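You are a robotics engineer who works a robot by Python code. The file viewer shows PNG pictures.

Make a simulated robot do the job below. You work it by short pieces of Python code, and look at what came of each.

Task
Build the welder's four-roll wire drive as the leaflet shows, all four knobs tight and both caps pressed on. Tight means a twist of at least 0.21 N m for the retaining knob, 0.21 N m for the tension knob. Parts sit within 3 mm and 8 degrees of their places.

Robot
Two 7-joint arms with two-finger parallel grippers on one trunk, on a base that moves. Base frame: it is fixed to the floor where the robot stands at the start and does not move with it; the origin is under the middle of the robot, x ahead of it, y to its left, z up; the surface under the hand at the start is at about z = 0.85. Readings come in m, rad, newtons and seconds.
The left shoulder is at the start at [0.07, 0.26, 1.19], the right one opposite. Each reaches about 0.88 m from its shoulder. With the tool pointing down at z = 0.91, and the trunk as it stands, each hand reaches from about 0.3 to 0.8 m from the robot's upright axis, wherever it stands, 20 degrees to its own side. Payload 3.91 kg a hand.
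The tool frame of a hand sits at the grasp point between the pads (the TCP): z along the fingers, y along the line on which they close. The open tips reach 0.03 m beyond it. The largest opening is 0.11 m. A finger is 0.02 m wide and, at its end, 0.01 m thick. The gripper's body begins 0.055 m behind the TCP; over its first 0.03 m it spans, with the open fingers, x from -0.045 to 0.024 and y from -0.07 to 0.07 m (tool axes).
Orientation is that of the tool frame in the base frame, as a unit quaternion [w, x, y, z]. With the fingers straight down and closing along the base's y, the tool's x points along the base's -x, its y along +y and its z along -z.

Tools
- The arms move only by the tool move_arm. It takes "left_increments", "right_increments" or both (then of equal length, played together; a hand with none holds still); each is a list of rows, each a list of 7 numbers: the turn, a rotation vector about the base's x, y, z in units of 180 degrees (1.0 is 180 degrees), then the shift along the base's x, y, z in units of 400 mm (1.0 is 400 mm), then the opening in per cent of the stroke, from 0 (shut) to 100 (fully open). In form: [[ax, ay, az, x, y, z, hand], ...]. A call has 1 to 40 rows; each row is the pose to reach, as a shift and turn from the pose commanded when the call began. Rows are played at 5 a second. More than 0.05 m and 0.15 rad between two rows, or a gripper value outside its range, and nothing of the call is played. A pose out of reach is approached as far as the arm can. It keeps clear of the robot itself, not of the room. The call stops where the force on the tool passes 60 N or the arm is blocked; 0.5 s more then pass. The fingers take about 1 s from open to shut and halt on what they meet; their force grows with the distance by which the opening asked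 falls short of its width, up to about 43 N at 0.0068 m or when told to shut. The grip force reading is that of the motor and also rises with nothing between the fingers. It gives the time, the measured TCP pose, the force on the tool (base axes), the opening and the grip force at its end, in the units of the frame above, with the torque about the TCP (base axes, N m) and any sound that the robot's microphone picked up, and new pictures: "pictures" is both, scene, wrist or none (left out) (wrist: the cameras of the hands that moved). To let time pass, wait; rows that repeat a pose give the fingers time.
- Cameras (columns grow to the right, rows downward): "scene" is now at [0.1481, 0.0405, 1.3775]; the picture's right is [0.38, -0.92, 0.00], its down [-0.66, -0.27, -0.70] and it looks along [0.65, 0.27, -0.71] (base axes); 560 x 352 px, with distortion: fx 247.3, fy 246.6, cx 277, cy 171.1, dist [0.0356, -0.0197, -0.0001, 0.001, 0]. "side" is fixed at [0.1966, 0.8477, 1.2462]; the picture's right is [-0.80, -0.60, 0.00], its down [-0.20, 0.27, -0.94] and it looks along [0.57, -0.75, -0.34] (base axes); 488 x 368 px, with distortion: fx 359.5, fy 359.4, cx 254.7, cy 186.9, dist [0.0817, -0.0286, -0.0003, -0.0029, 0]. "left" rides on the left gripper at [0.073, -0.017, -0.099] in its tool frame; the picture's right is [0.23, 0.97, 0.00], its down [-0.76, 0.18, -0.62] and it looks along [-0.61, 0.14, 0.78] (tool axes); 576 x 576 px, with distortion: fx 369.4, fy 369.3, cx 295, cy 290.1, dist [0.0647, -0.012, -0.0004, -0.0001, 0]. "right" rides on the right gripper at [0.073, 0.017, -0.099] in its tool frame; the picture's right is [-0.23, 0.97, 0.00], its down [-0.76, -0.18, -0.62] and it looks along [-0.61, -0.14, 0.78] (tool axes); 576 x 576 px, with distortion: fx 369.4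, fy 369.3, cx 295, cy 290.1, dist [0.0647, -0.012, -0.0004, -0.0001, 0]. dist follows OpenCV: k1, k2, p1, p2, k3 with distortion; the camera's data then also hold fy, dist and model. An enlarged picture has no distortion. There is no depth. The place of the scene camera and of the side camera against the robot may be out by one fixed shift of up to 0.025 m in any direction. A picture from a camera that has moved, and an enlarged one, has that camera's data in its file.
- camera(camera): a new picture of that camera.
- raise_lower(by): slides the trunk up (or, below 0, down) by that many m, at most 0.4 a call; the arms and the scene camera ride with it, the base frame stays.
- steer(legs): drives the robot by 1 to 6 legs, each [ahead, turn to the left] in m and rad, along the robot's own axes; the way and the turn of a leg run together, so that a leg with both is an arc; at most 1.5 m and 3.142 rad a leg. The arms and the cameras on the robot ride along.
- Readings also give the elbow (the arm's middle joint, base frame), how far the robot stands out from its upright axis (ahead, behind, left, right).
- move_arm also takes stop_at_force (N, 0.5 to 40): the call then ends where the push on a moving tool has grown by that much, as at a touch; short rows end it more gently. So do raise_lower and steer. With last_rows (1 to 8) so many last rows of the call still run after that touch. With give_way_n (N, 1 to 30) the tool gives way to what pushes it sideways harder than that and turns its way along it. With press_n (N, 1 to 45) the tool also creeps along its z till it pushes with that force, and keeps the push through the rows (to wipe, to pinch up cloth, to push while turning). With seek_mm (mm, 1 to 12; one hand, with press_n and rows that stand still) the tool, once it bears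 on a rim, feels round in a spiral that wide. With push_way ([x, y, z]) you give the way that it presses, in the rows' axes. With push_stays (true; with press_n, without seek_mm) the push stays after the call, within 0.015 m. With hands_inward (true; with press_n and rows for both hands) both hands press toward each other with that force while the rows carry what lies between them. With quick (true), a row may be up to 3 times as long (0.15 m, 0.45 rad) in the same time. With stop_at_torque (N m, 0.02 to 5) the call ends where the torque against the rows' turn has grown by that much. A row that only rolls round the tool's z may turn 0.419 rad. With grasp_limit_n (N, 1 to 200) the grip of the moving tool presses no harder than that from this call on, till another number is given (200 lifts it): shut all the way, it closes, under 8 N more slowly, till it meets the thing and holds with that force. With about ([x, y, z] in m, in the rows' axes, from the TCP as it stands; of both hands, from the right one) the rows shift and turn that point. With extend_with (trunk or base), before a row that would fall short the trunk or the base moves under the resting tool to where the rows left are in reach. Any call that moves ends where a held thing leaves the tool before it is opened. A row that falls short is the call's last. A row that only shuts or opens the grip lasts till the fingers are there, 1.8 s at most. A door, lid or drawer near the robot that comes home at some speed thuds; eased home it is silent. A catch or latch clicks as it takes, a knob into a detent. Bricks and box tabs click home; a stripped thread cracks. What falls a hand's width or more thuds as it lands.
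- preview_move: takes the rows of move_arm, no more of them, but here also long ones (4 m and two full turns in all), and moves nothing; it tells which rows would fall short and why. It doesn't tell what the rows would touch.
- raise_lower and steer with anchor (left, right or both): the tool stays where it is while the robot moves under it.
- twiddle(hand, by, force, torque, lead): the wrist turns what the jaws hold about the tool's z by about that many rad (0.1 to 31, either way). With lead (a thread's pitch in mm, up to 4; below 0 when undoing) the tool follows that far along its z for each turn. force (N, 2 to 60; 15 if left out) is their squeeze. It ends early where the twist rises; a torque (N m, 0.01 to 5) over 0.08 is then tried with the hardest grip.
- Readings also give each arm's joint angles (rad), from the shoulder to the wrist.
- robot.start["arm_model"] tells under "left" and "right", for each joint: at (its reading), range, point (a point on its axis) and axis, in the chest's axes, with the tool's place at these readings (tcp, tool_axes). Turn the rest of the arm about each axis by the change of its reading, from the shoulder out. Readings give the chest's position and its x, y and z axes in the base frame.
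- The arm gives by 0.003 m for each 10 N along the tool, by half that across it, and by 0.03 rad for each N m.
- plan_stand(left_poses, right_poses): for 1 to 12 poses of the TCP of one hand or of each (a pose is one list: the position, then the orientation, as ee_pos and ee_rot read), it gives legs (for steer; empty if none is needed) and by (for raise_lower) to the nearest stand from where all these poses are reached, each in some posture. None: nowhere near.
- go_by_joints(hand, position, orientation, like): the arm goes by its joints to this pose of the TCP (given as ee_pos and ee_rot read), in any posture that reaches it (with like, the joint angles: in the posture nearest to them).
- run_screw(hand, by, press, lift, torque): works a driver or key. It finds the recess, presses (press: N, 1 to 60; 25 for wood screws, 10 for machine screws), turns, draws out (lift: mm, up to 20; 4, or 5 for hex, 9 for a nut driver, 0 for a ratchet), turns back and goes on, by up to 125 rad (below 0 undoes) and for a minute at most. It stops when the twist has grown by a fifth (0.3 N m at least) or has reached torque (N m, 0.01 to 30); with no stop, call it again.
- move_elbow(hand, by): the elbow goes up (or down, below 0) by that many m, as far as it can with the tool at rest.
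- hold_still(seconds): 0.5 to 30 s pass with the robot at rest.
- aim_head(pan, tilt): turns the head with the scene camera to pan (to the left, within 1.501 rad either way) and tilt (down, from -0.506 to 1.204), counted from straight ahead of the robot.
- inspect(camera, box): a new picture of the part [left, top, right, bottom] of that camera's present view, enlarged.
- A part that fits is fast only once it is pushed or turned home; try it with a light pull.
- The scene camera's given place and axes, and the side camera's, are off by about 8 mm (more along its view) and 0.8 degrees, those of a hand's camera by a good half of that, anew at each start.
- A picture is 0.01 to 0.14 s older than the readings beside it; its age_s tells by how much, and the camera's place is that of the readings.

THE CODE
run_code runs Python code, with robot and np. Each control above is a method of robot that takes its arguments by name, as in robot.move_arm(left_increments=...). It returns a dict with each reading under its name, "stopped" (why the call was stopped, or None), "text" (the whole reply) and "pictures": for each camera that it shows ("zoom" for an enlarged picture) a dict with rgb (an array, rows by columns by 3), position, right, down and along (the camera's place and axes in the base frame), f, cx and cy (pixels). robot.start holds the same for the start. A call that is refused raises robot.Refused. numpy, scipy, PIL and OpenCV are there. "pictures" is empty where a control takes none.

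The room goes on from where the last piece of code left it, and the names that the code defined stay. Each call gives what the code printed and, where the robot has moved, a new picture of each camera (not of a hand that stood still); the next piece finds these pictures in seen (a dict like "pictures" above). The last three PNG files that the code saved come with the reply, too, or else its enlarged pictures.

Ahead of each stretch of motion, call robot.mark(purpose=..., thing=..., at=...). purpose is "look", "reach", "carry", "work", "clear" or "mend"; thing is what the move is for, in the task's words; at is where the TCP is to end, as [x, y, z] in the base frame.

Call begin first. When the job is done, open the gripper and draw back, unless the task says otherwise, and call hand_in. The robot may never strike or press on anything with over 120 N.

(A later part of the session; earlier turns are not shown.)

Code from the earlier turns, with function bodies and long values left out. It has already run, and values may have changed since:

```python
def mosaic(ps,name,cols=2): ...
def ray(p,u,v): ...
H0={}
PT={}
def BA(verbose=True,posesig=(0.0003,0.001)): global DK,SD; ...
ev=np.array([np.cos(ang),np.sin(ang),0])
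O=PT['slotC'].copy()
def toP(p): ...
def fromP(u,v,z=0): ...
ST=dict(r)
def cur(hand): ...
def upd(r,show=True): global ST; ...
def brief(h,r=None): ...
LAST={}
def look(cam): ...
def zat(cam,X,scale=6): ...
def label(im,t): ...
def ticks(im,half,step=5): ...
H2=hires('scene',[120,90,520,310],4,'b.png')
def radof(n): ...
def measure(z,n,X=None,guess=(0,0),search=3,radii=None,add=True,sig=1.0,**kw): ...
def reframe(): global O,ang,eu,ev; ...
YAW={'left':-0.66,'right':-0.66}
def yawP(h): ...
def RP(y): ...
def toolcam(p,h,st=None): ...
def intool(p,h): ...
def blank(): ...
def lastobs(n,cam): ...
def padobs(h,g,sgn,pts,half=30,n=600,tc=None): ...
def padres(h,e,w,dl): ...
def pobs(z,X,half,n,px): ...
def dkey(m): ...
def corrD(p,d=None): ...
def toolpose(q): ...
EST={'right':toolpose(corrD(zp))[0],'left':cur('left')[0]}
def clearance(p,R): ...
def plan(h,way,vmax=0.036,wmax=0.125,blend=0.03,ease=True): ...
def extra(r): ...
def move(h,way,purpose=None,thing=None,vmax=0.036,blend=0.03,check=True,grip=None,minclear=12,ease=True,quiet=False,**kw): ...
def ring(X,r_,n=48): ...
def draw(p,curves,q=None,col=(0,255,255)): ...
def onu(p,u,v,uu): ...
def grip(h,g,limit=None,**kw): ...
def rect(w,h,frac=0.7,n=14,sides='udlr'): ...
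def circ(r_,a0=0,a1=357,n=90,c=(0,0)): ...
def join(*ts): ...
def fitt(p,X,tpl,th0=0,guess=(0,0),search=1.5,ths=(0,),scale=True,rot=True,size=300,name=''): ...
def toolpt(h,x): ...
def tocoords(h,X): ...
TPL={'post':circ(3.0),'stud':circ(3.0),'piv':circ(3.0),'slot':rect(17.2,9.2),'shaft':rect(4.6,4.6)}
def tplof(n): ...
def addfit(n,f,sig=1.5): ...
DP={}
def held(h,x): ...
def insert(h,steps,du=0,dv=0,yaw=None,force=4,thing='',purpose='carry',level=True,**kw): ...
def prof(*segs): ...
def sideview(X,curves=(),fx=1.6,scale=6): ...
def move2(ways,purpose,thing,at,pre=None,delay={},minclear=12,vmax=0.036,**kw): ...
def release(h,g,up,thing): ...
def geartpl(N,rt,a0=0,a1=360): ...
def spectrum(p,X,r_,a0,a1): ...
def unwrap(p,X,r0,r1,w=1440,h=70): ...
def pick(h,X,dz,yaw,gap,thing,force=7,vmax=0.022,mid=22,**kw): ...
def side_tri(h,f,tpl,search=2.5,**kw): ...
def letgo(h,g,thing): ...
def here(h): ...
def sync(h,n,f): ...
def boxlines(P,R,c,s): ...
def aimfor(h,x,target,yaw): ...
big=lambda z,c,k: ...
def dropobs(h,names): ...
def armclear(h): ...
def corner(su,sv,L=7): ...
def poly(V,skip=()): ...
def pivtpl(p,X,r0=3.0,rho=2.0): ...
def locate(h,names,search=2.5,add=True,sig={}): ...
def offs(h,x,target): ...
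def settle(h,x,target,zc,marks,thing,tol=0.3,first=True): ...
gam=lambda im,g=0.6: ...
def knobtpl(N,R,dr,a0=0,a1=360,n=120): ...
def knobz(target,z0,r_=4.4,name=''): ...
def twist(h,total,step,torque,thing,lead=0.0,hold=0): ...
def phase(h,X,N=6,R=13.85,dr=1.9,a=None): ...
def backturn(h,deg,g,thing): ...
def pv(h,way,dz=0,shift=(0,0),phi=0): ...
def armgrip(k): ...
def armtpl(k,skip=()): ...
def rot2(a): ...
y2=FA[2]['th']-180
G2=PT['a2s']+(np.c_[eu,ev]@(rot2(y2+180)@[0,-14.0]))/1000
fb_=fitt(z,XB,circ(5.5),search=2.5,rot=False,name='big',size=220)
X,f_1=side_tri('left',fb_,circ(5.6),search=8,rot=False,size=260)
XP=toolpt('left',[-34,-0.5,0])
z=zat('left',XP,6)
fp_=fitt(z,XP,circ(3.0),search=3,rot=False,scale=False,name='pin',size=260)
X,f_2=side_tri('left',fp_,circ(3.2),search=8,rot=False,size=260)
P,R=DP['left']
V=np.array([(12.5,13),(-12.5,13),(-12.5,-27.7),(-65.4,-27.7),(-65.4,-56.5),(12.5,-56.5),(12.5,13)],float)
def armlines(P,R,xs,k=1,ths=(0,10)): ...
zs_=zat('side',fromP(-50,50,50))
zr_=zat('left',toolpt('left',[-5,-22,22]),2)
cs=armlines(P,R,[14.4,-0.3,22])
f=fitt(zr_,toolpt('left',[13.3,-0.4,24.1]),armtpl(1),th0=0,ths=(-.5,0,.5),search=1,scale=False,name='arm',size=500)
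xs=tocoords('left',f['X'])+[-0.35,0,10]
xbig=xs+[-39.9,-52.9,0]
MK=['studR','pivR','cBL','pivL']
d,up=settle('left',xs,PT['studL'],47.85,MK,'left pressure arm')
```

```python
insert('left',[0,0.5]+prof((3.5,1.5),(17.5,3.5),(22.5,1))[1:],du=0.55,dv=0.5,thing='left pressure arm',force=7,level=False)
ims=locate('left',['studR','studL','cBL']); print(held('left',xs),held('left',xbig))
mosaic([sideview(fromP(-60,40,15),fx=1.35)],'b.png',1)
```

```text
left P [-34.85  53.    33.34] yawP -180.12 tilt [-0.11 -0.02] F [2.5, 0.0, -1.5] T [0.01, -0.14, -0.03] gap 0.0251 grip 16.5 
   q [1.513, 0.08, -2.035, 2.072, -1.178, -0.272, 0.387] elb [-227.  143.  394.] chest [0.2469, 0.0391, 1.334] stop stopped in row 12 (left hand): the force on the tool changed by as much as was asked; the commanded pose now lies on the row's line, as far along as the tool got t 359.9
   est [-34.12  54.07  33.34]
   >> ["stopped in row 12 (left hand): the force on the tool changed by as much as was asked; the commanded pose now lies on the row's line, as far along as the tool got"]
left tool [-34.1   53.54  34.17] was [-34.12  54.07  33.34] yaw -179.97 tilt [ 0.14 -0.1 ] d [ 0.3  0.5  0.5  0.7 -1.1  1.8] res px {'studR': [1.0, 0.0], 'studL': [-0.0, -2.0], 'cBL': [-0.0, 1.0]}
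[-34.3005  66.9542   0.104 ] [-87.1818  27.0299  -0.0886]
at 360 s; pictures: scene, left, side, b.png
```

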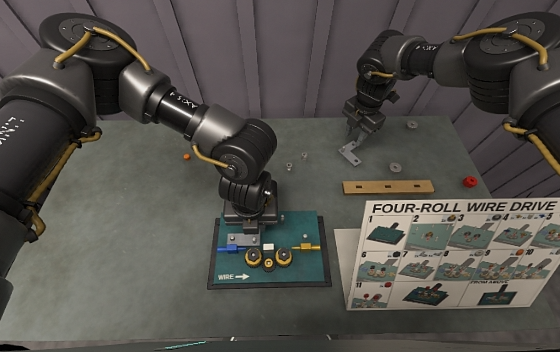

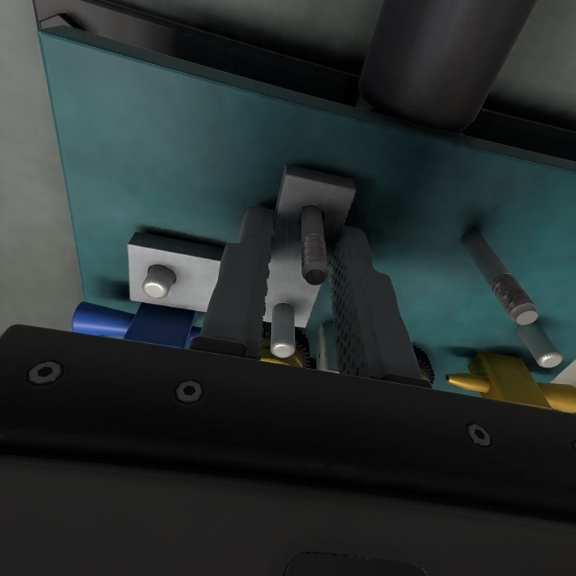

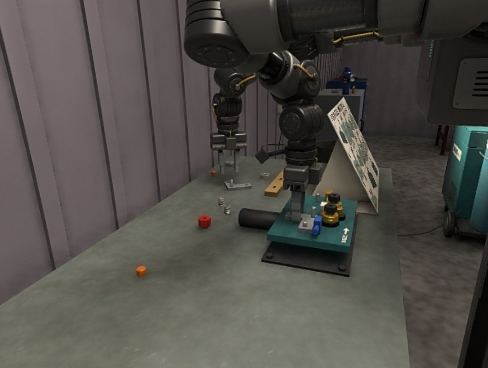

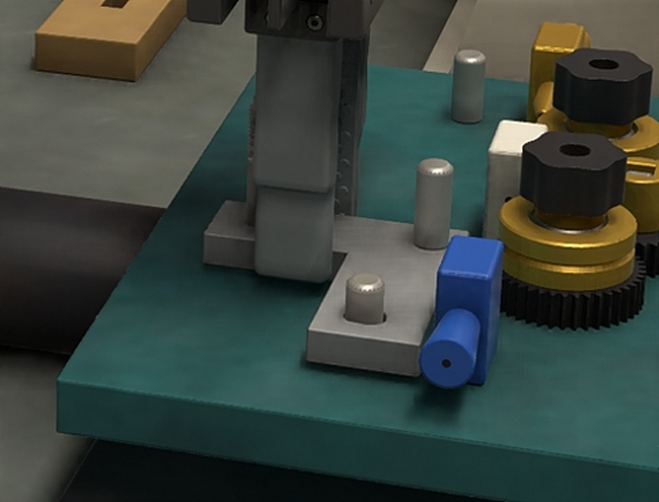

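```python
letgo('left',32,'left pressure arm'); u,v,z=here('left')
move('left',[(u,v,100,-180,None),(-205,280,105,-180,30)],'clear','left pressure arm',quiet=True)
g=pick('right',G2,22.5,y2,35,'right pressure arm',force=18); assert 22<g<27
u,v,z=here('right')
move('right',[(u,v-2,30,y2,None),(130,210,92,-205,None),(40,75,94,-180,None),(34,53,85,-180,None)],'carry','right pressure arm')
ims=locate('right',['studL','pivL','cBR','pivR'],add=False)
XB=toolpt('right',[-26,53,23]); z=zat('right',XB,5); fb_=fitt(z,XB,circ(5.5),search=3,rot=False,name='big',size=220); print(tocoords('right',fb_['X']))
X,f_1=side_tri('right',fb_,circ(5.6),search=8,rot=False,size=220); P,R=DP['right']; zt=(R.T@(X-P))[2]*1000
zr_=zat('right',toolpt('right',[-5,22,22]),2); f=fitt(zr_,toolpt('right',[14,0,zt]),armtpl(2),th0=0,ths=(-.5,0,.5),search=2.5,scale=True,name='arm',size=500); print(f['th'],tocoords('right',f['X']))
x=tocoords('right',f['X']); cs=armlines(P,R,x,2); zs_=zat('side',fromP(50,50,50))
mosaic(ims+[fb_['im'],f_1['im']],'a.png',7); mosaic([f['im'],big(zs_,cs,2.6)[170:750,380:1030]],'b.png')
```

```text
left open 0.0318 [0.0, 0.4, -0.2] None
right gap 0.0258 grip 16.6 F [-0.2, -0.4, -0.7] stop None
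right P [32.19 54.47 82.74] yawP -180.12 tilt [ 0.04 -0.23] F [-0.1, -0.2, -1.6] T [0.05, -0.01, -0.02] gap 0.0258 grip 16.3 
   q [1.581, -0.093, -1.962, 1.965, -1.204, -0.141, 0.45] elb [231. 139. 435.] chest [0.2482, 0.0389, 1.35] stop None t 369.6
   est [34. 53. 85.] rows 15 clear [56. 74.]
right tool [32.98 54.48 83.98] was [34. 53. 85.] yaw -180.21 tilt [0.2  0.01] d [-1.3  0.2  0.4  0.1 -0.2  1.1] res px {'studL': [-0.0, -0.0], 'pivL': [2.0, 4.0], 'pivR': [-1.0, -3.0]}
[-27.2755  53.6205  22.9959]
tri [86.54 26.83 59.38] [np.float64(0.7), np.float64(0.7)] in tool [-27.54  53.67  24.49]
-0.6140648473491765 [13.0666 -0.6393 24.4878]
at 370 s; pictures: scene, right, left, side, a.png, b.png
```

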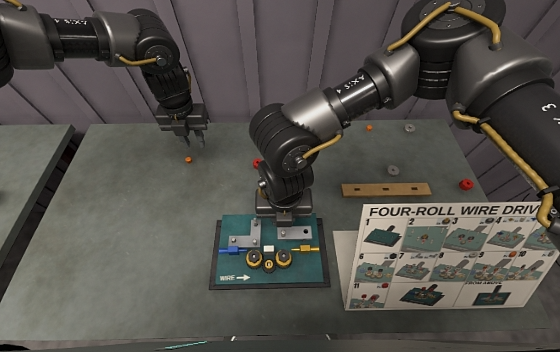

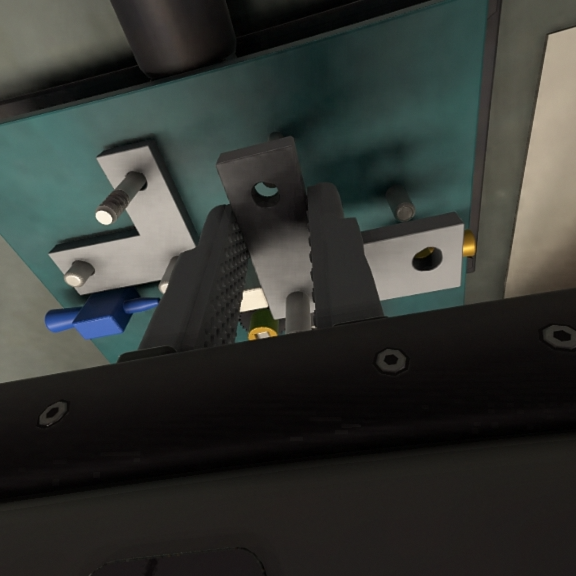

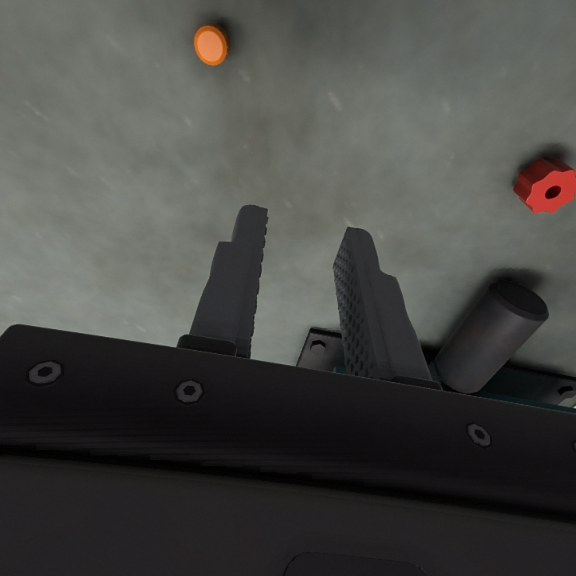

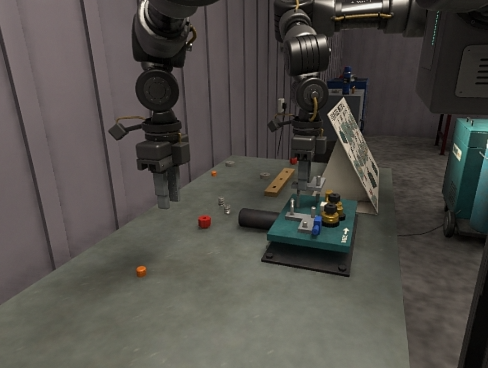

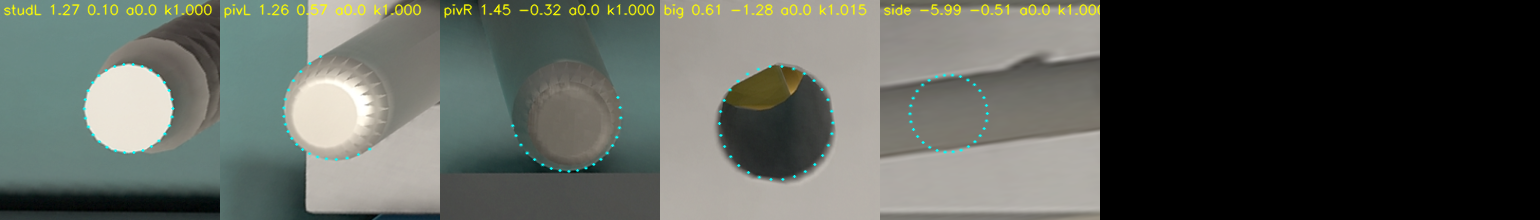

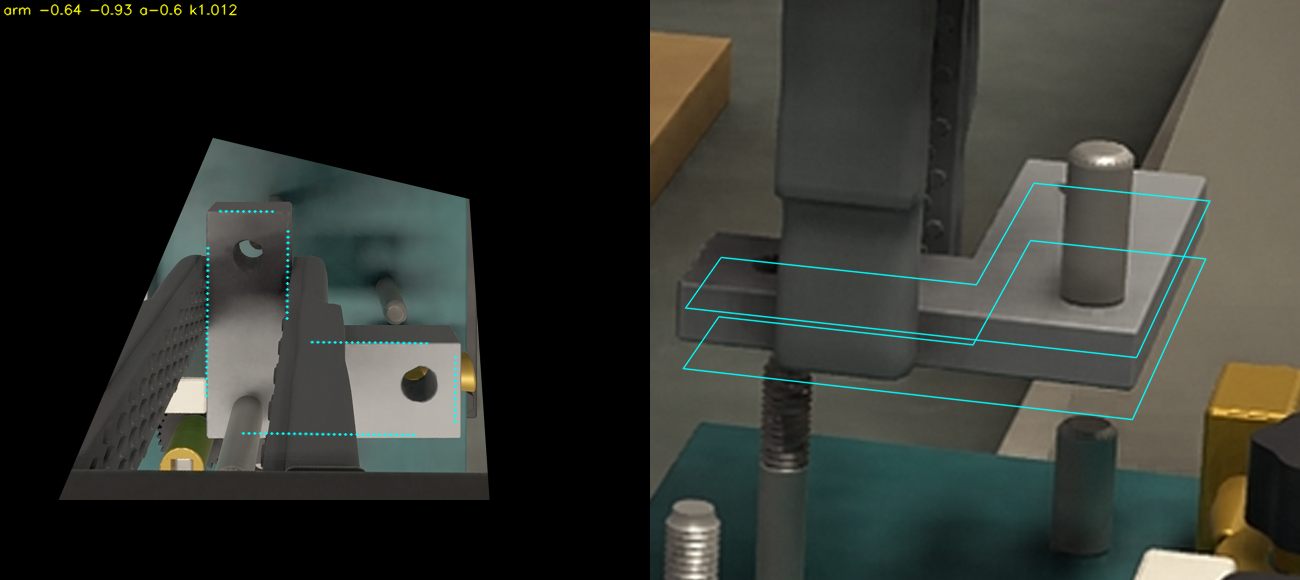

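```python
for zt in(19.8,20.8):
    f=fitt(zr_,toolpt('right',[15,0,zt]),armtpl(2),th0=0,ths=(-.5,0,.5),search=2.5,scale=True,name='arm',size=500); print(zt,f['th'],f['k'],tocoords('right',f['X']))
f=fitt(zr_,toolpt('right',[15,0,20.3]),armtpl(2),th0=0,ths=(-.5,0,.5),search=2.5,scale=False,name='arm',size=500); x=tocoords('right',f['X'])
XS=toolpt('right',x); fs_=fitt(zat('right',XS,5),XS,circ(4.6),search=1.5,rot=False,name='small',size=250); XB=toolpt('right',x+[-40.2,53,0]); fb_=fitt(zat('right',XB,5),XB,circ(5.5),search=2,rot=False,name='big',size=250)
xs=tocoords('right',fs_['X']); xbig=tocoords('right',fb_['X']); print(x,f['th'],xs,xbig,np.linalg.norm(xs-xbig),held('right',xs),held('right',xbig))
cs=armlines(P,R,x,2); mosaic([f['im'],big(zs_,cs,2.6)[170:750,380:1030]],'b.png')
```

```text
19.8 -0.1016476461707947 0.9945437268478554 [14.9527 -0.0017 19.7998]
20.8 0.10831222930001268 1.0016052568522247 [14.2581 -0.2631 20.7973]
[14.7722 -0.0989 20.2992] -0.087958327859867 [14.0859  0.147  20.2969] [-25.2029  52.8851  20.2999] 65.76404742145657 [33.1713 68.6324 63.7278] [85.7644 29.1501 63.5808]
at 370 s; pictures: b.png
```

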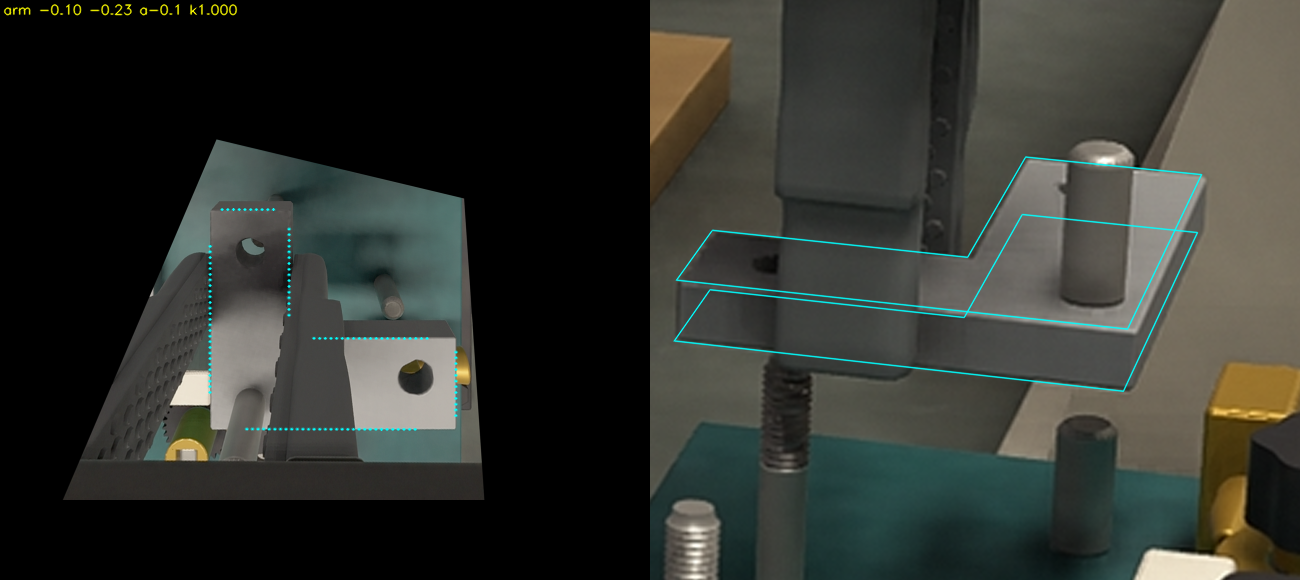

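```python
xs=np.array([14.0,0.0,30.4]); xbig=xs+[-40.1,53.0,0]
MK=['studL','pivL','pivR']
d,up=settle('right',xs,PT['studR'],47.85,MK,'right pressure arm')
insert('right',prof((up+3,1.2),(up+23.5,4.2)),du=d[0]*0.7,dv=d[1]*0.7,thing='right pressure arm',force=5,level=False)
ims=locate('right',['studR','studL','pivL']); print(held('right',xs),held('right',xbig),toP(PT['studR']),toP(PT['pivR']))
mosaic([sideview(fromP(60,40,25),fx=1.35)],'b.png',1)
```

```text
off [ 1.13 -1.56] above rim 5.8
right tool [34.22 53.07 79.57] was [34.11 52.91 79.4 ] yaw -180.13 tilt [0.17 0.04] d [-2.   0.4 -0.3  0.3  0.2  0.3] res px {'studL': [-0.0, -1.0], 'pivL': [1.0, 3.0], 'pivR': [-1.0, 0.0]}
off [-0.08 -0.15] above rim 1.4
final off [-0.08 -0.15] above rim 1.4
right P [32.25 52.13 53.34] yawP -180.12 tilt [ 0.04 -0.23] F [0.9, 0.4, -1.5] T [0.06, 0.04, 0.04] gap 0.0258 grip 15.7 
   q [1.518, -0.098, -2.004, 1.916, -1.183, -0.194, 0.41] elb [231. 138. 413.] chest [0.2481, 0.0387, 1.35] stop None t 372.5
   est [34.17 52.97 54.71]
right tool [33.55 52.76 55.22] was [34.17 52.97 54.71] yaw -180.09 tilt [ 0.21 -0.02] d [-0.9  0.2 -0.2  0.2 -0.   0.2] res px {'studR': [-0.0, 0.0], 'studL': [-0.0, -0.0], 'pivL': [1.0, 2.0]}
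[33.5803 66.8686 24.8693] [86.5196 26.6888 24.7347] [34.1533 67.0176 47.8325] [86.9767 26.7014 22.0115]
at 373 s; pictures: scene, right, side, b.png
```

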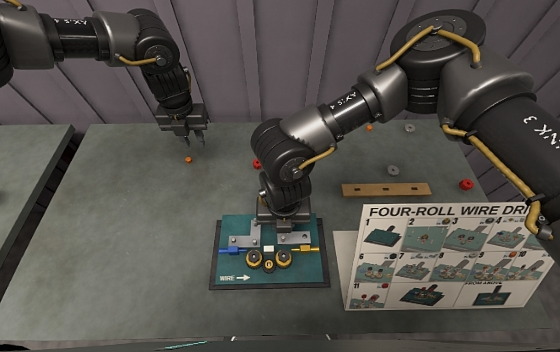

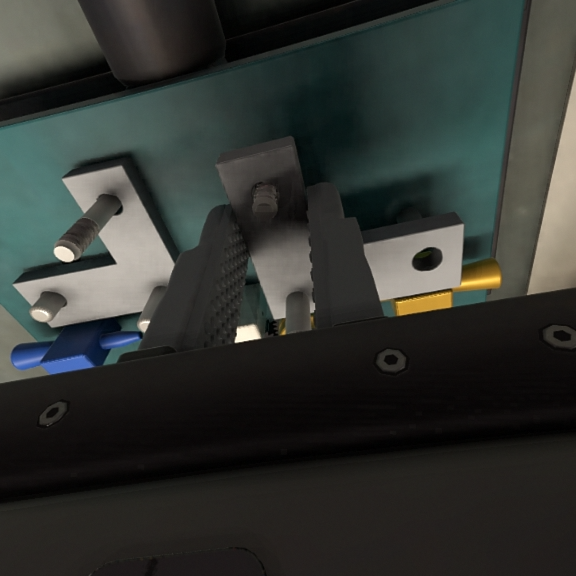

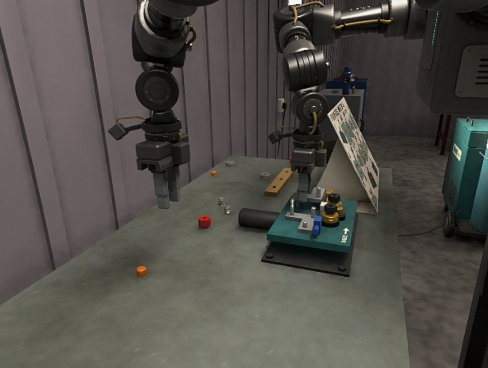

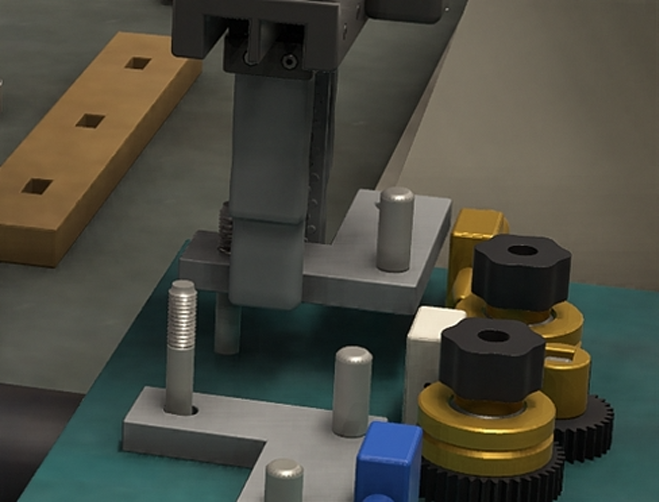

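```python
insert('right',[0.8]+prof((6,1.3),(22.5,4.1),(27,1))[1:],du=0.45,dv=0.05,thing='right pressure arm',force=7,level=False)
ims=locate('right',['studR','studL']); print(held('right',xs),held('right',xbig))
mosaic([sideview(fromP(50,40,15),fx=1.35)],'b.png',1)
```

```text
right P [33.55 52.85 30.74] yawP -180.12 tilt [-0.08 -0.24] F [0.2, 1.2, 0.8] T [-0.05, 0.04, -0.04] gap 0.0255 grip 16.2 
   q [1.47, -0.099, -2.037, 1.864, -1.161, -0.227, 0.363] elb [231. 136. 393.] chest [0.2477, 0.0386, 1.3499] stop stopped in row 13 (right hand): the force on the tool changed by as much as was asked; the commanded pose now lies on the row's line, as far along as the tool got t 375.9
   est [34.   52.81 30.74]
   >> ["stopped in row 13 (right hand): the force on the tool changed by as much as was asked; the commanded pose now lies on the row's line, as far along as the tool got"]
right tool [34.41 53.79 31.  ] was [34.   52.81 30.74] yaw -180.13 tilt [ 0.12 -0.08] d [ 0.3  0.4  0.5  0.1 -0.1  0.2] res px {'studR': [-0.0, -0.0], 'studL': [0.0, 0.0]}
[34.4842 67.8514  0.6284] [87.3925 27.6306  0.6168]
at 376 s; pictures: scene, right, side, b.png
```

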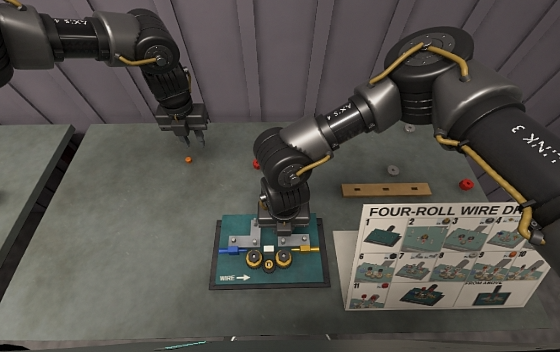

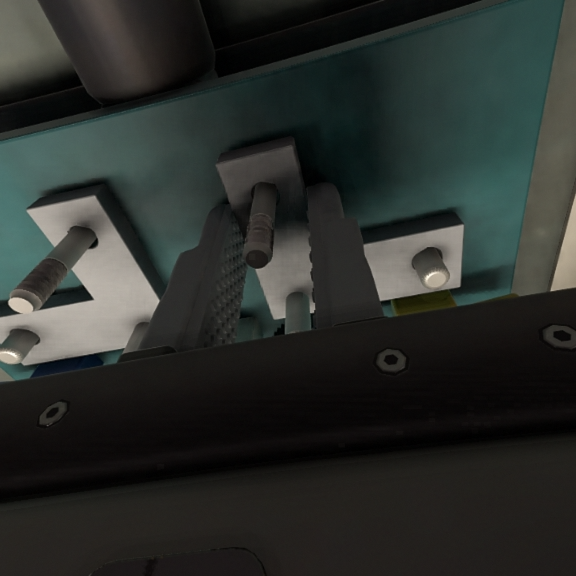

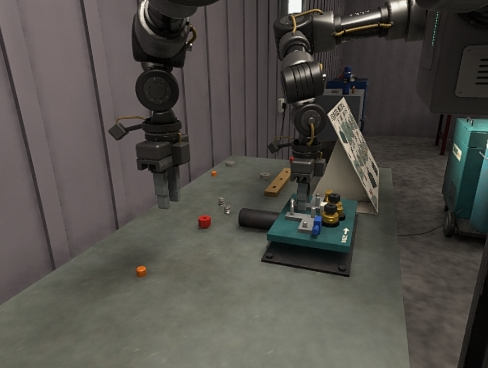

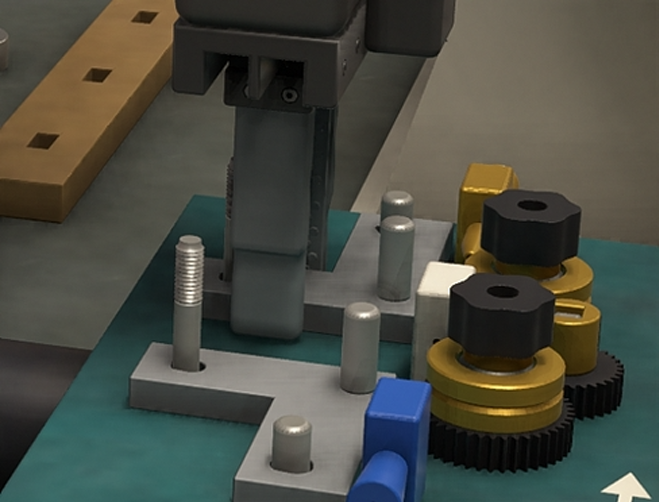

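```python
letgo('right',32,'right pressure arm'); u,v,z=here('right')
BA(posesig=(0.0008,0.001),verbose=False); reframe(); bu,bv,bz=toP(PT['brg2']); print(toP(PT['brg2']),toP(PT['brg1']),toP(PT['cap2']),toP(PT['cap1']))
move('right',[(u,v,100,-180,None),(200,190,90,-180,44),(bu,bv+3,bz+66,-180,48)],'reach','pressure roll')
def scenefit(marks,items,search=3.5):
    """register the scene picture on fixed marks, then measure level features on their planes"""
    look('scene'); fs={n:fitt(zat('scene',PT[n]),PT[n],tplof(n),search=search,rot=False,scale=False,name=n,size=200) for n in marks}
    off=np.mean([f['X']-PT[n] for n,f in fs.items()],0); print('scene offset',(toP(O+off)).round(2),'spread',np.std([toP(O+f['X']-PT[n]) for n,f in fs.items()],0).round(2)); out={}; ims=[f['im'] for f in fs.values()]
    for n,(X,tpl) in items.items():
        z=zat('scene',X); f=fitt(z,X+off,tpl(z,X) if callable(tpl) else tpl,search=2,rot=False,scale=False,name=n,size=200); out[n]=f['X']-off; ims.append(f['im']); print(n,toP(out[n]).round(2))
    return out,ims
out,ims=scenefit(['studL','studR'],{'pinL':(fromP(-34,19,31.5),pivtpl),'pinR':(fromP(34,19,31.5),pivtpl),'pivL':(PT['pivL']-[0,0,.002],pivtpl),'pivR':(PT['pivR']-[0,0,.002],pivtpl)})
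look('right'); TPL['brg']=join(circ(5.7),circ(17.4)); f=fitt(zat('right',PT['brg2'],4),PT['brg2'],TPL['brg'],search=3,rot=False,name='brg2',size=400); print(tocoords('right',f['X']))
mosaic(ims,'a.png',6); mosaic([f['im']],'b.png',1)
```

```text
right open 0.0319 [0.5, -0.1, -0.1] None
O [0.5251 0.1638 0.9049] ang 18.518875053529566 [0.1811 0.19   0.3549]
[392.3729 259.3183 -40.6502] [499.3343 436.7583 -40.6268] [359.2857 444.7192 -41.0223] [-264.7717  315.2343  -40.9583]
right P [392.26 262.17  23.92] yawP -179.88 tilt [ 0.47 -0.04] F [0.5, 0.1, -0.4] T [0.01, 0.02, 0.0] gap 0.0496 grip 0.1 
   q [1.529, 0.599, -2.183, 1.332, -0.934, 0.112, -0.801] elb [486.  90. 423.] chest [0.2467, 0.0384, 1.3602] stop None t 380.6
   est [392.37 262.32  25.35] rows 16 clear [ 34. 145.]
scene offset [-0.66  0.44  0.  ] spread [0.03 0.03 0.  ]
pinL [-34.25  18.53  31.5 ]
pinR [34.44 19.6  31.5 ]
pivL [-87.18  27.17  19.88]
pivR [87.35 27.28 19.9 ]
[-2.5921 -0.9592 66.1424]
at 381 s; pictures: scene, right, side, a.png, b.png
```

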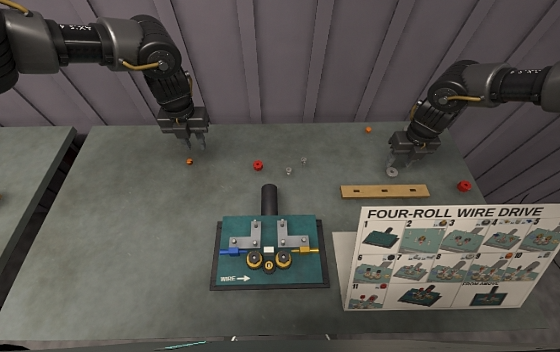

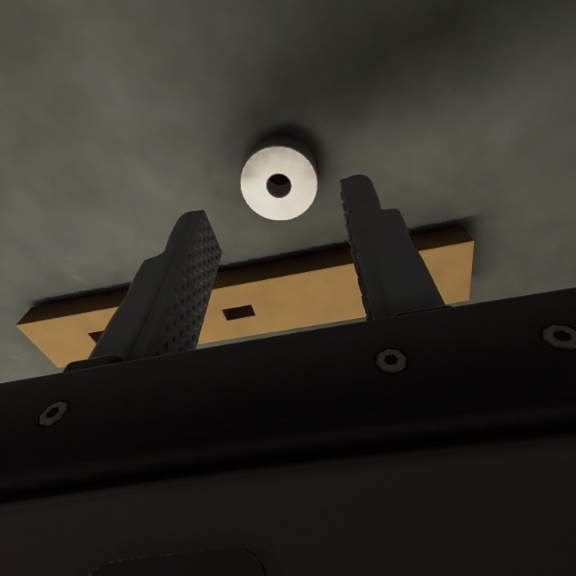

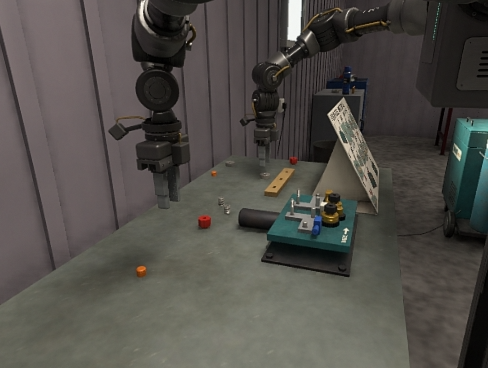

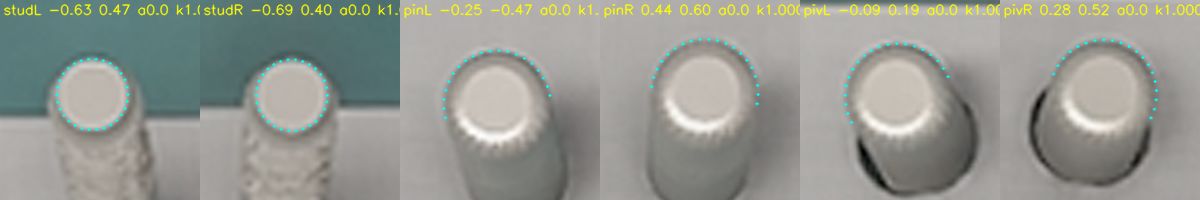

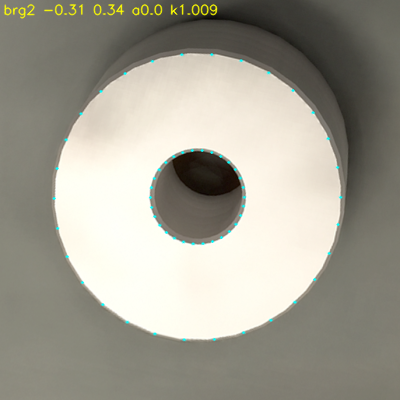

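```python
PT['pinL']=fromP(-34.2,18.3,33.6); PT['pinR']=fromP(34.35,19.3,33.6); TPL['brg']=join(circ(5.75),circ(17.55))
sync('right','brg2',f)
g=pick('right',PT['brg2']+ev*0.003,20,-180,46,'pressure roll',force=9); assert 33<g<38
u,v,z=here('right')
move('right',[(u-3,v,40,-180,None),(180,180,98,-180,None),(20,60,100,-180,None),(-30,24,98,-180,None),(-34.2,21.3,73,-180,None)],'carry','pressure roll')
ims=locate('right',['studL','studR','pivL'])
Xh=toolpt('right',[-3,0,20]); z=zat('right',Xh,3.5); BT=join(circ(5.75),circ(17.55,45,135),circ(17.55,235,305)); f1=fitt(z,Xh,BT,rot=False,search=2.5,name='roll',size=400); x=tocoords('right',f1['X'])
print(x,held('right',x),held('right',x+[0,0,14]),toP(PT['pinL']))
P,R=DP['right']; c=P+R@x/1000; zs_=zat('side',fromP(-34,19,40)) if look('side') else None
mosaic(ims,'a.png',7); mosaic([f1['im'],big(zs_,[ring(c,18),ring(c-[0,0,.014],18),ring(PT['pinL']-[0,0,.008],5)],3)[330:780,500:1000]],'b.png',2)
```

```text
sync [393.9  261.66  25.49]
right gap 0.0357 grip 12.9 F [-0.1, 0.4, 0.6] stop None
right P [-35.57  19.49  70.42] yawP -180.10 tilt [-0.23 -0.04] F [0.0, -0.6, -1.8] T [0.0, -0.02, 0.0] gap 0.0355 grip 11.6 
   q [1.447, -0.271, -1.894, 1.794, -1.316, -0.176, 0.482] elb [168. 117. 402.] chest [0.2465, 0.0387, 1.3602] stop None t 387.5
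   est [-34.2  21.3  73. ] rows 19 clear [ 43. 144.]
right tool [-35.    20.63  72.09] was [-34.2  21.3  73. ] yaw -180.05 tilt [-0.04 -0.19] d [-0.3 -0.7  0.3 -0.3 -0.5  0. ] res px {'studL': [-1.0, 0.0], 'studR': [0.0, -0.0], 'pivL': [3.0, -2.0]}
[-2.4264  0.0144 19.9996] [-34.9201  18.1887  52.088 ] [-34.8728  18.1801  38.0881] [-34.2  18.3  33.6]
at 387 s; pictures: scene, right, side, a.png, b.png
```

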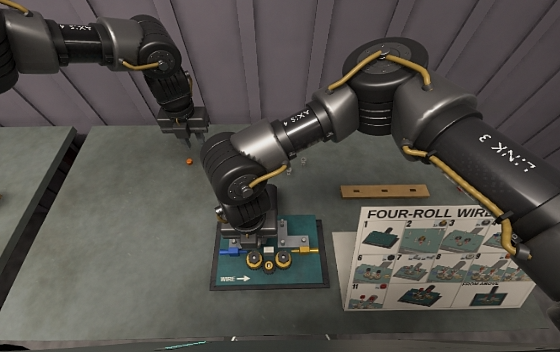

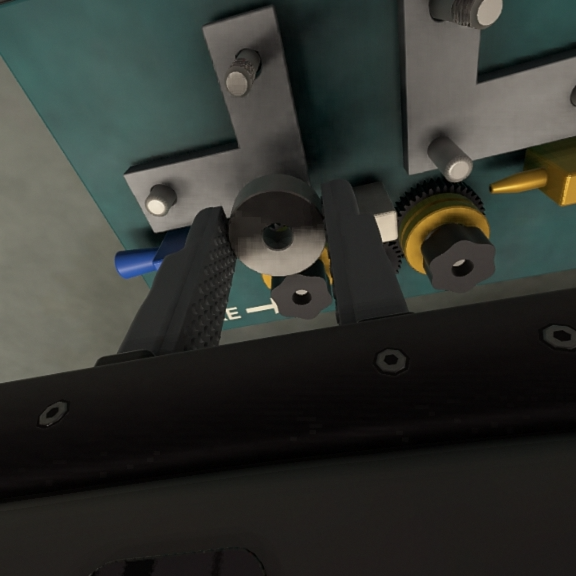

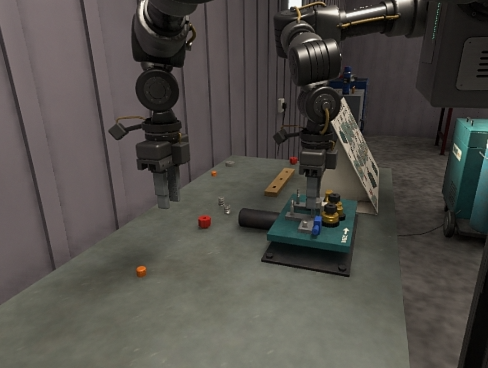

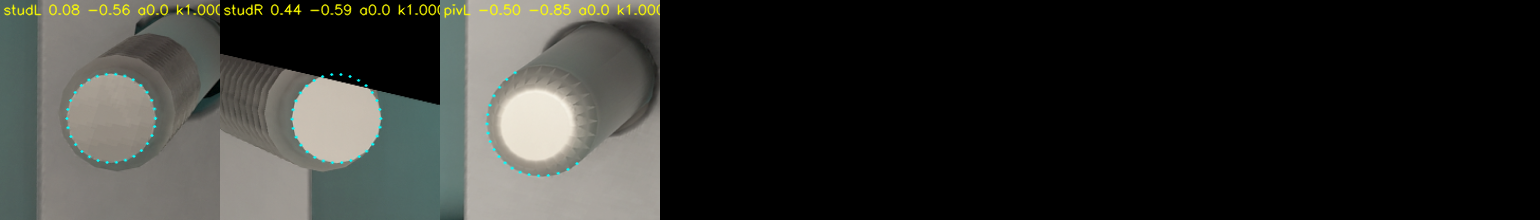

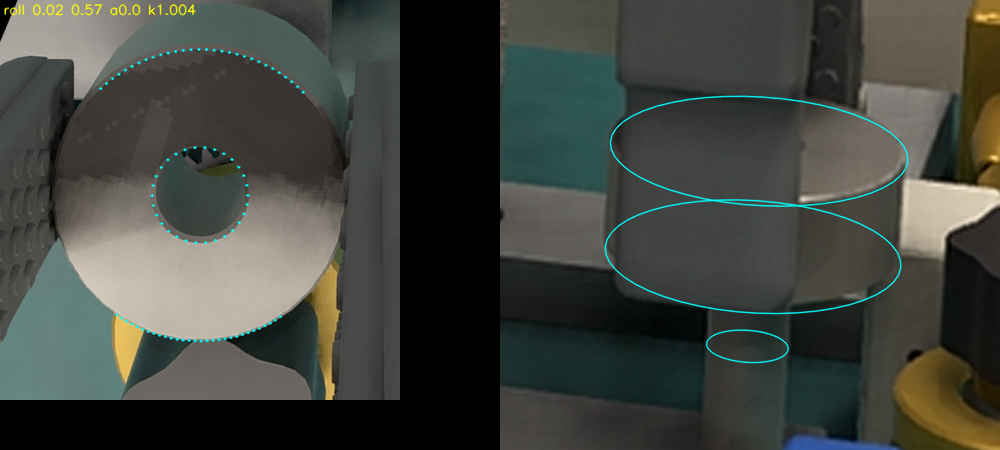

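```python
PT['kL']=fromP(*toP(PT['postL'])[:2],43.8); PT['kR']=fromP(*toP(PT['postR'])[:2],43.75); TPL['kL']=TPL['kR']=circ(4.37)
xb=np.array([-2.15,0.0,33.3]); MK=['studL','pivL','kR']
d,up=settle('right',xb,PT['pinL'],33.6,MK,'pressure roll')
insert('right',prof((up+3.5,1.2),(up+21.5,4.5),(up+25.5,1)),du=d[0]*0.7,dv=d[1]*0.7,thing='pressure roll',force=5,level=False)
ims=locate('right',MK); print(held('right',xb))
mosaic([sideview(fromP(-34,19,20),fx=1.35),zat('right',toolpt('right',[-3,0,20]),3)],'b.png',2)
```

```text
off [ 0.69 -0.16] above rim 5.2
right tool [-35.68  21.07  68.3 ] was [-34.31  20.47  68.1 ] yaw -180.01 tilt [-0.1  -0.18] d [-0.5 -1.3  0.3 -0.5 -0.9  0.3] res px {'studL': [-1.0, 1.0], 'pivL': [3.0, -4.0], 'kR': [1.0, -0.0]}
off [ 1.38 -0.56] above rim 1.4
right tool [-34.7   20.02  68.18] was [-34.3   20.51  67.9 ] yaw -180.01 tilt [-0.1 -0.2] d [-0.3  0.1 -0.7 -0.1 -0.5 -0.2] res px {'studL': [-1.0, 0.0], 'pivL': [2.0, -3.0], 'kR': [0.0, 0.0]}
final off [0.39 0.49] above rim 1.3
right P [-33.2   20.28  42.72] yawP -180.10 tilt [-0.11 -0.02] F [0.2, -0.1, 1.2] T [0.0, 0.01, 0.02] gap 0.0355 grip 12.5 
   q [1.435, -0.283, -1.991, 1.752, -1.218, -0.194, 0.449] elb [160. 117. 393.] chest [0.2477, 0.0386, 1.3599] stop stopped in row 12 (right hand): the force on the tool changed by as much as was asked; the commanded pose now lies on the row's line, as far along as the tool got t 391.9
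   est [-34.43  20.36  42.72]
   >> ["stopped in row 12 (right hand): the force on the tool changed by as much as was asked; the commanded pose now lies on the row's line, as far along as the tool got"]
right tool [-33.57  21.43  45.66] was [-34.43  20.36  42.72] yaw -180.73 tilt [-0.21 -0.69] d [ -1.1   0.3  -1.8   0.5  -0.3 -15.2] res px {'studL': [-0.0, -1.0], 'pivL': [16.0, -3.0], 'kR': [-1.0, 3.0]}
[-33.2013  19.1578  12.3684]
at 392 s; pictures: scene, right, side, b.png
```

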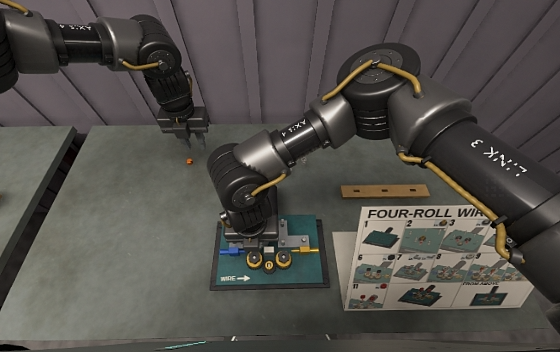

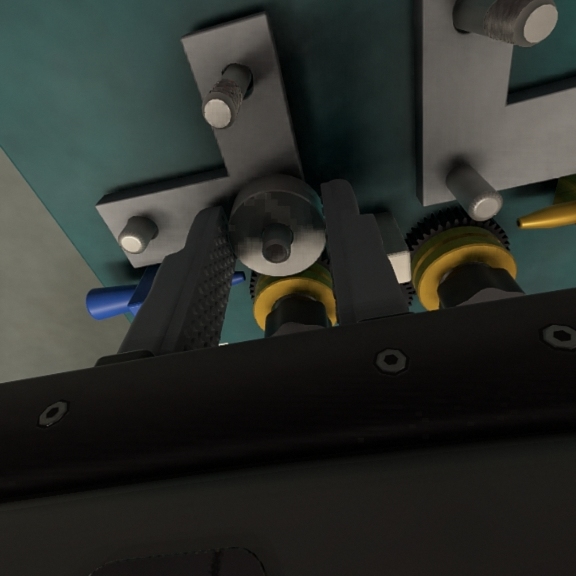

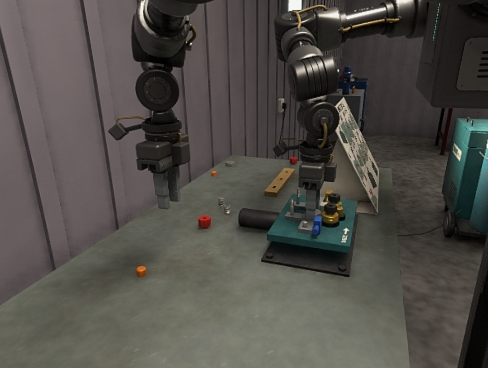

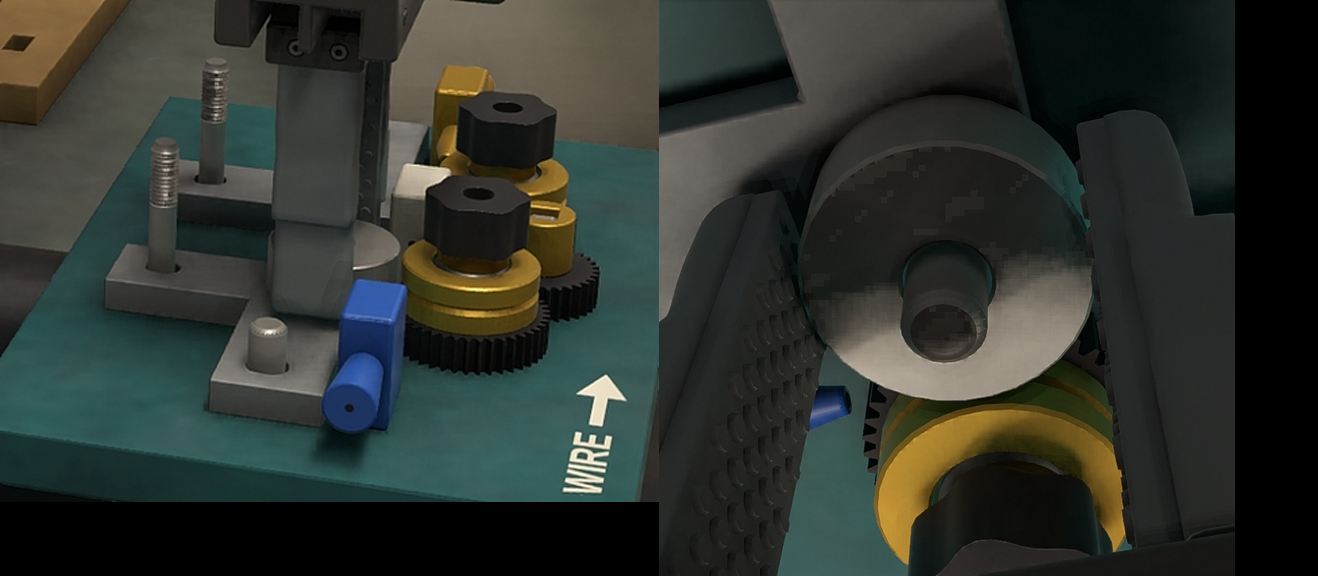

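```python
EST['right']=fromP(-33.8,20.4,43.0); DK.pop(dkey(LAST['right']),None)
chest=ST['chest position'][2]
for sh,phi,cz in(((-3,60),6,1.29),((-4,70),7,1.29),((-4,70),7,1.31),((-5,65),9,1.30),((0,80),0,1.29)):
    dz=(cz-chest)*1000
    print(sh,phi,cz)
    print('  R',pv('right',[(-34,21,110,-180),(200,200,90,-230),(499,437,25,-270),(499,437,-22,-270),(499,437,30,-270),(200,200,100,-210),(34,22,98,-180),(34,22,43,-180),(34,22,100,-180),(200,300,60,-280),(359,445,25,-360),(359,445,-22,-360),(359,445,30,-360),(180,250,90,-260),(34,19,98,-180),(34,19,52,-180),(34,67,100,-180)],dz,sh,phi))
    print('  R2',pv('right',[(-34,21,110,-180),(200,200,90,-230),(592,200,30,-270),(592,200,-10,-270),(113,308,40,-180),(113,308,-14,-180),(34,67,105,-180),(34,67,50,-180)],dz,sh,phi))
# wall ribs from two views
for nm,p,pts in(('H2',corrD(H2),[(1130,12),(1180,12),(945,12),(985,12),(740,12),(787,12)]),('side',corrD(H0['side']),[(213,20),(266,20),(410,20),(442,20),(553,20),(575,20)])):
    for u,v in pts:
        o,w=ray(p,u,v); a_=toP(o); b_=toP(o+w)-a_; print(nm,u,[(vv,round(a_[0]+b_[0]*(vv-a_[1])/b_[1])) for vv in(505,515,525)])
blank()
```

```text
(-3, 60) 6 1.29
  R every row is in reach
  R2 every row is in reach
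(-4, 70) 7 1.29
  R every row is in reach
  R2 every row is in reach
(-4, 70) 7 1.31
  R every row is in reach
  R2 every row is in reach
(-5, 65) 9 1.3
  R every row is in reach
  R2 every row is in reach
(0, 80) 0 1.29
  R every row is in reach
  R2 every row is in reach
H2 1130 [(505, 461), (515, 467), (525, 474)]
H2 1180 [(505, 504), (515, 511), (525, 519)]
H2 945 [(505, 302), (515, 306), (525, 310)]
H2 985 [(505, 336), (515, 341), (525, 346)]
H2 740 [(505, 127), (515, 129), (525, 131)]
H2 787 [(505, 167), (515, 170), (525, 172)]
side 213 [(505, 107), (515, 122), (525, 137)]
side 266 [(505, 153), (515, 169), (525, 185)]
side 410 [(505, 301), (515, 320), (525, 338)]
side 442 [(505, 340), (515, 359), (525, 377)]
side 553 [(505, 493), (515, 514), (525, 535)]
side 575 [(505, 527), (515, 549), (525, 571)]
at 392 s; pictures: scene, side, z.png
```

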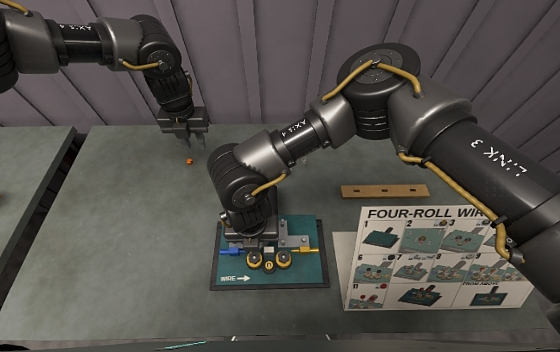

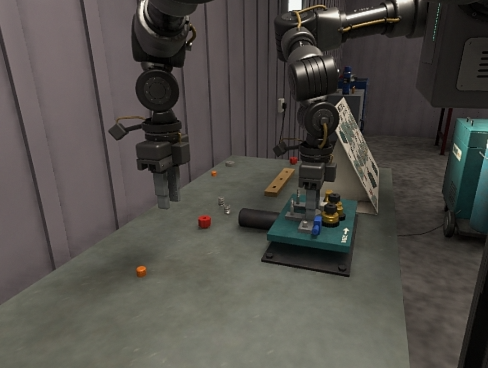

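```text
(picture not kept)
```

```python
dz=(1.30-chest)*1000
print(pv('right',[(-34,21,110,-180),(200,200,90,-270),(499,434,25,-360),(499,434,-22,-360),(499,434,30,-360),(200,200,100,-240),(34,22,98,-180)],dz,(-4,70),7))
letgo('right',44,'pressure roll'); u,v,z=here('right')
move('right',[(u,v,100,-180,None),(150,170,115,-215,None),(470,255,125,-310,48)],'reach','pressure roll')
robot.mark(purpose='reach',thing='pressure roll',at=[float(a) for a in fromP(394,375,65)])
r=upd(robot.raise_lower(by=round(1.30-ST['chest position'][2],3))); print(r['stopped'])
r=upd(robot.steer(legs=[[0.07,0.122]])); print(r['stopped'],ST['robot x, y, heading'],toP(ST['chest position']))
for h in('left','right'): EST[h]=cur(h)[0]; YAW[h]+=7; brief(h)
print('arm axis to leaflet',armclear('right')); blank()
```

```text
every row is in reach
right open 0.0438 [-0.4, -0.4, -0.3] None
right P [469.82 256.65 125.22] yawP 49.72 tilt [-0.38  0.16] F [-0.3, -0.6, -0.5] T [0.02, 0.0, -0.01] gap 0.0484 grip 0.1 
   q [1.555, 0.819, -1.789, 1.344, -1.349, 0.038, 1.223] elb [548.  43. 445.] chest [0.248, 0.0386, 1.3599] stop None t 397.7
   est [470. 255. 125.] rows 24 clear [ 45. 178.]
None
None [0.3131, 0.0643, 0.435] [  26.7472 -222.6439  393.8158]
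left P [-276.63  322.44   40.52] yawP -172.39 tilt [-0.32  0.87] F [0.8, -0.2, -0.6] T [0.0, 0.06, 0.02] gap 0.0304 grip 0.0 
   q [1.653, 0.421, -2.068, 1.436, -1.124, 0.141, -0.527] elb [-409.  147.  408.] chest [0.3225, 0.0677, 1.2987] stop None t 400.6
right P [392.24 382.71  60.02] yawP 56.94 tilt [-0.58  0.56] F [0.7, 0.2, -0.1] T [0.02, 0.05, 0.01] gap 0.0484 grip 0.0 
   q [1.555, 0.817, -1.791, 1.346, -1.349, 0.038, 1.223] elb [501. 175. 380.] chest [0.3225, 0.0677, 1.2987] stop None t 400.6
arm axis to leaflet [175. 231. 362.]
at 401 s; pictures: scene, right, left, side, z.png
```

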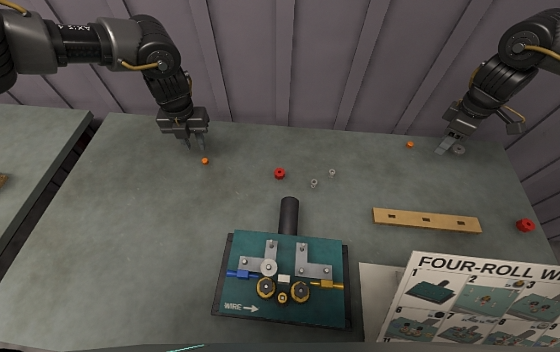

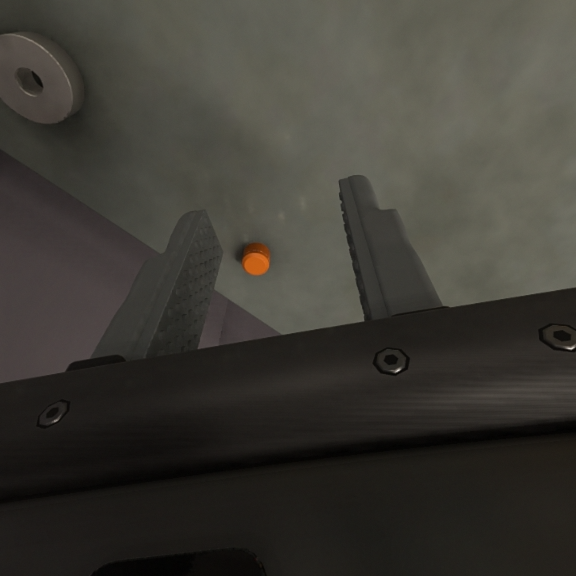

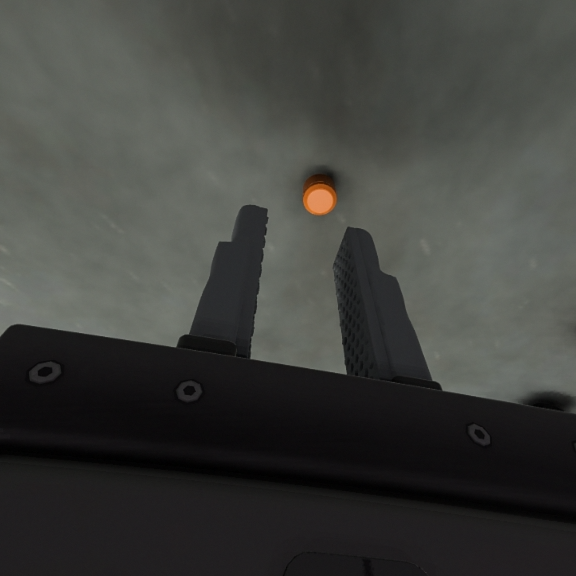

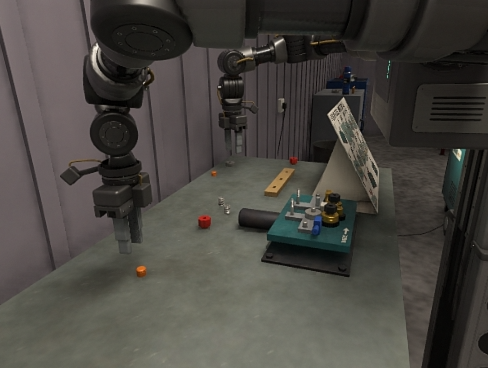

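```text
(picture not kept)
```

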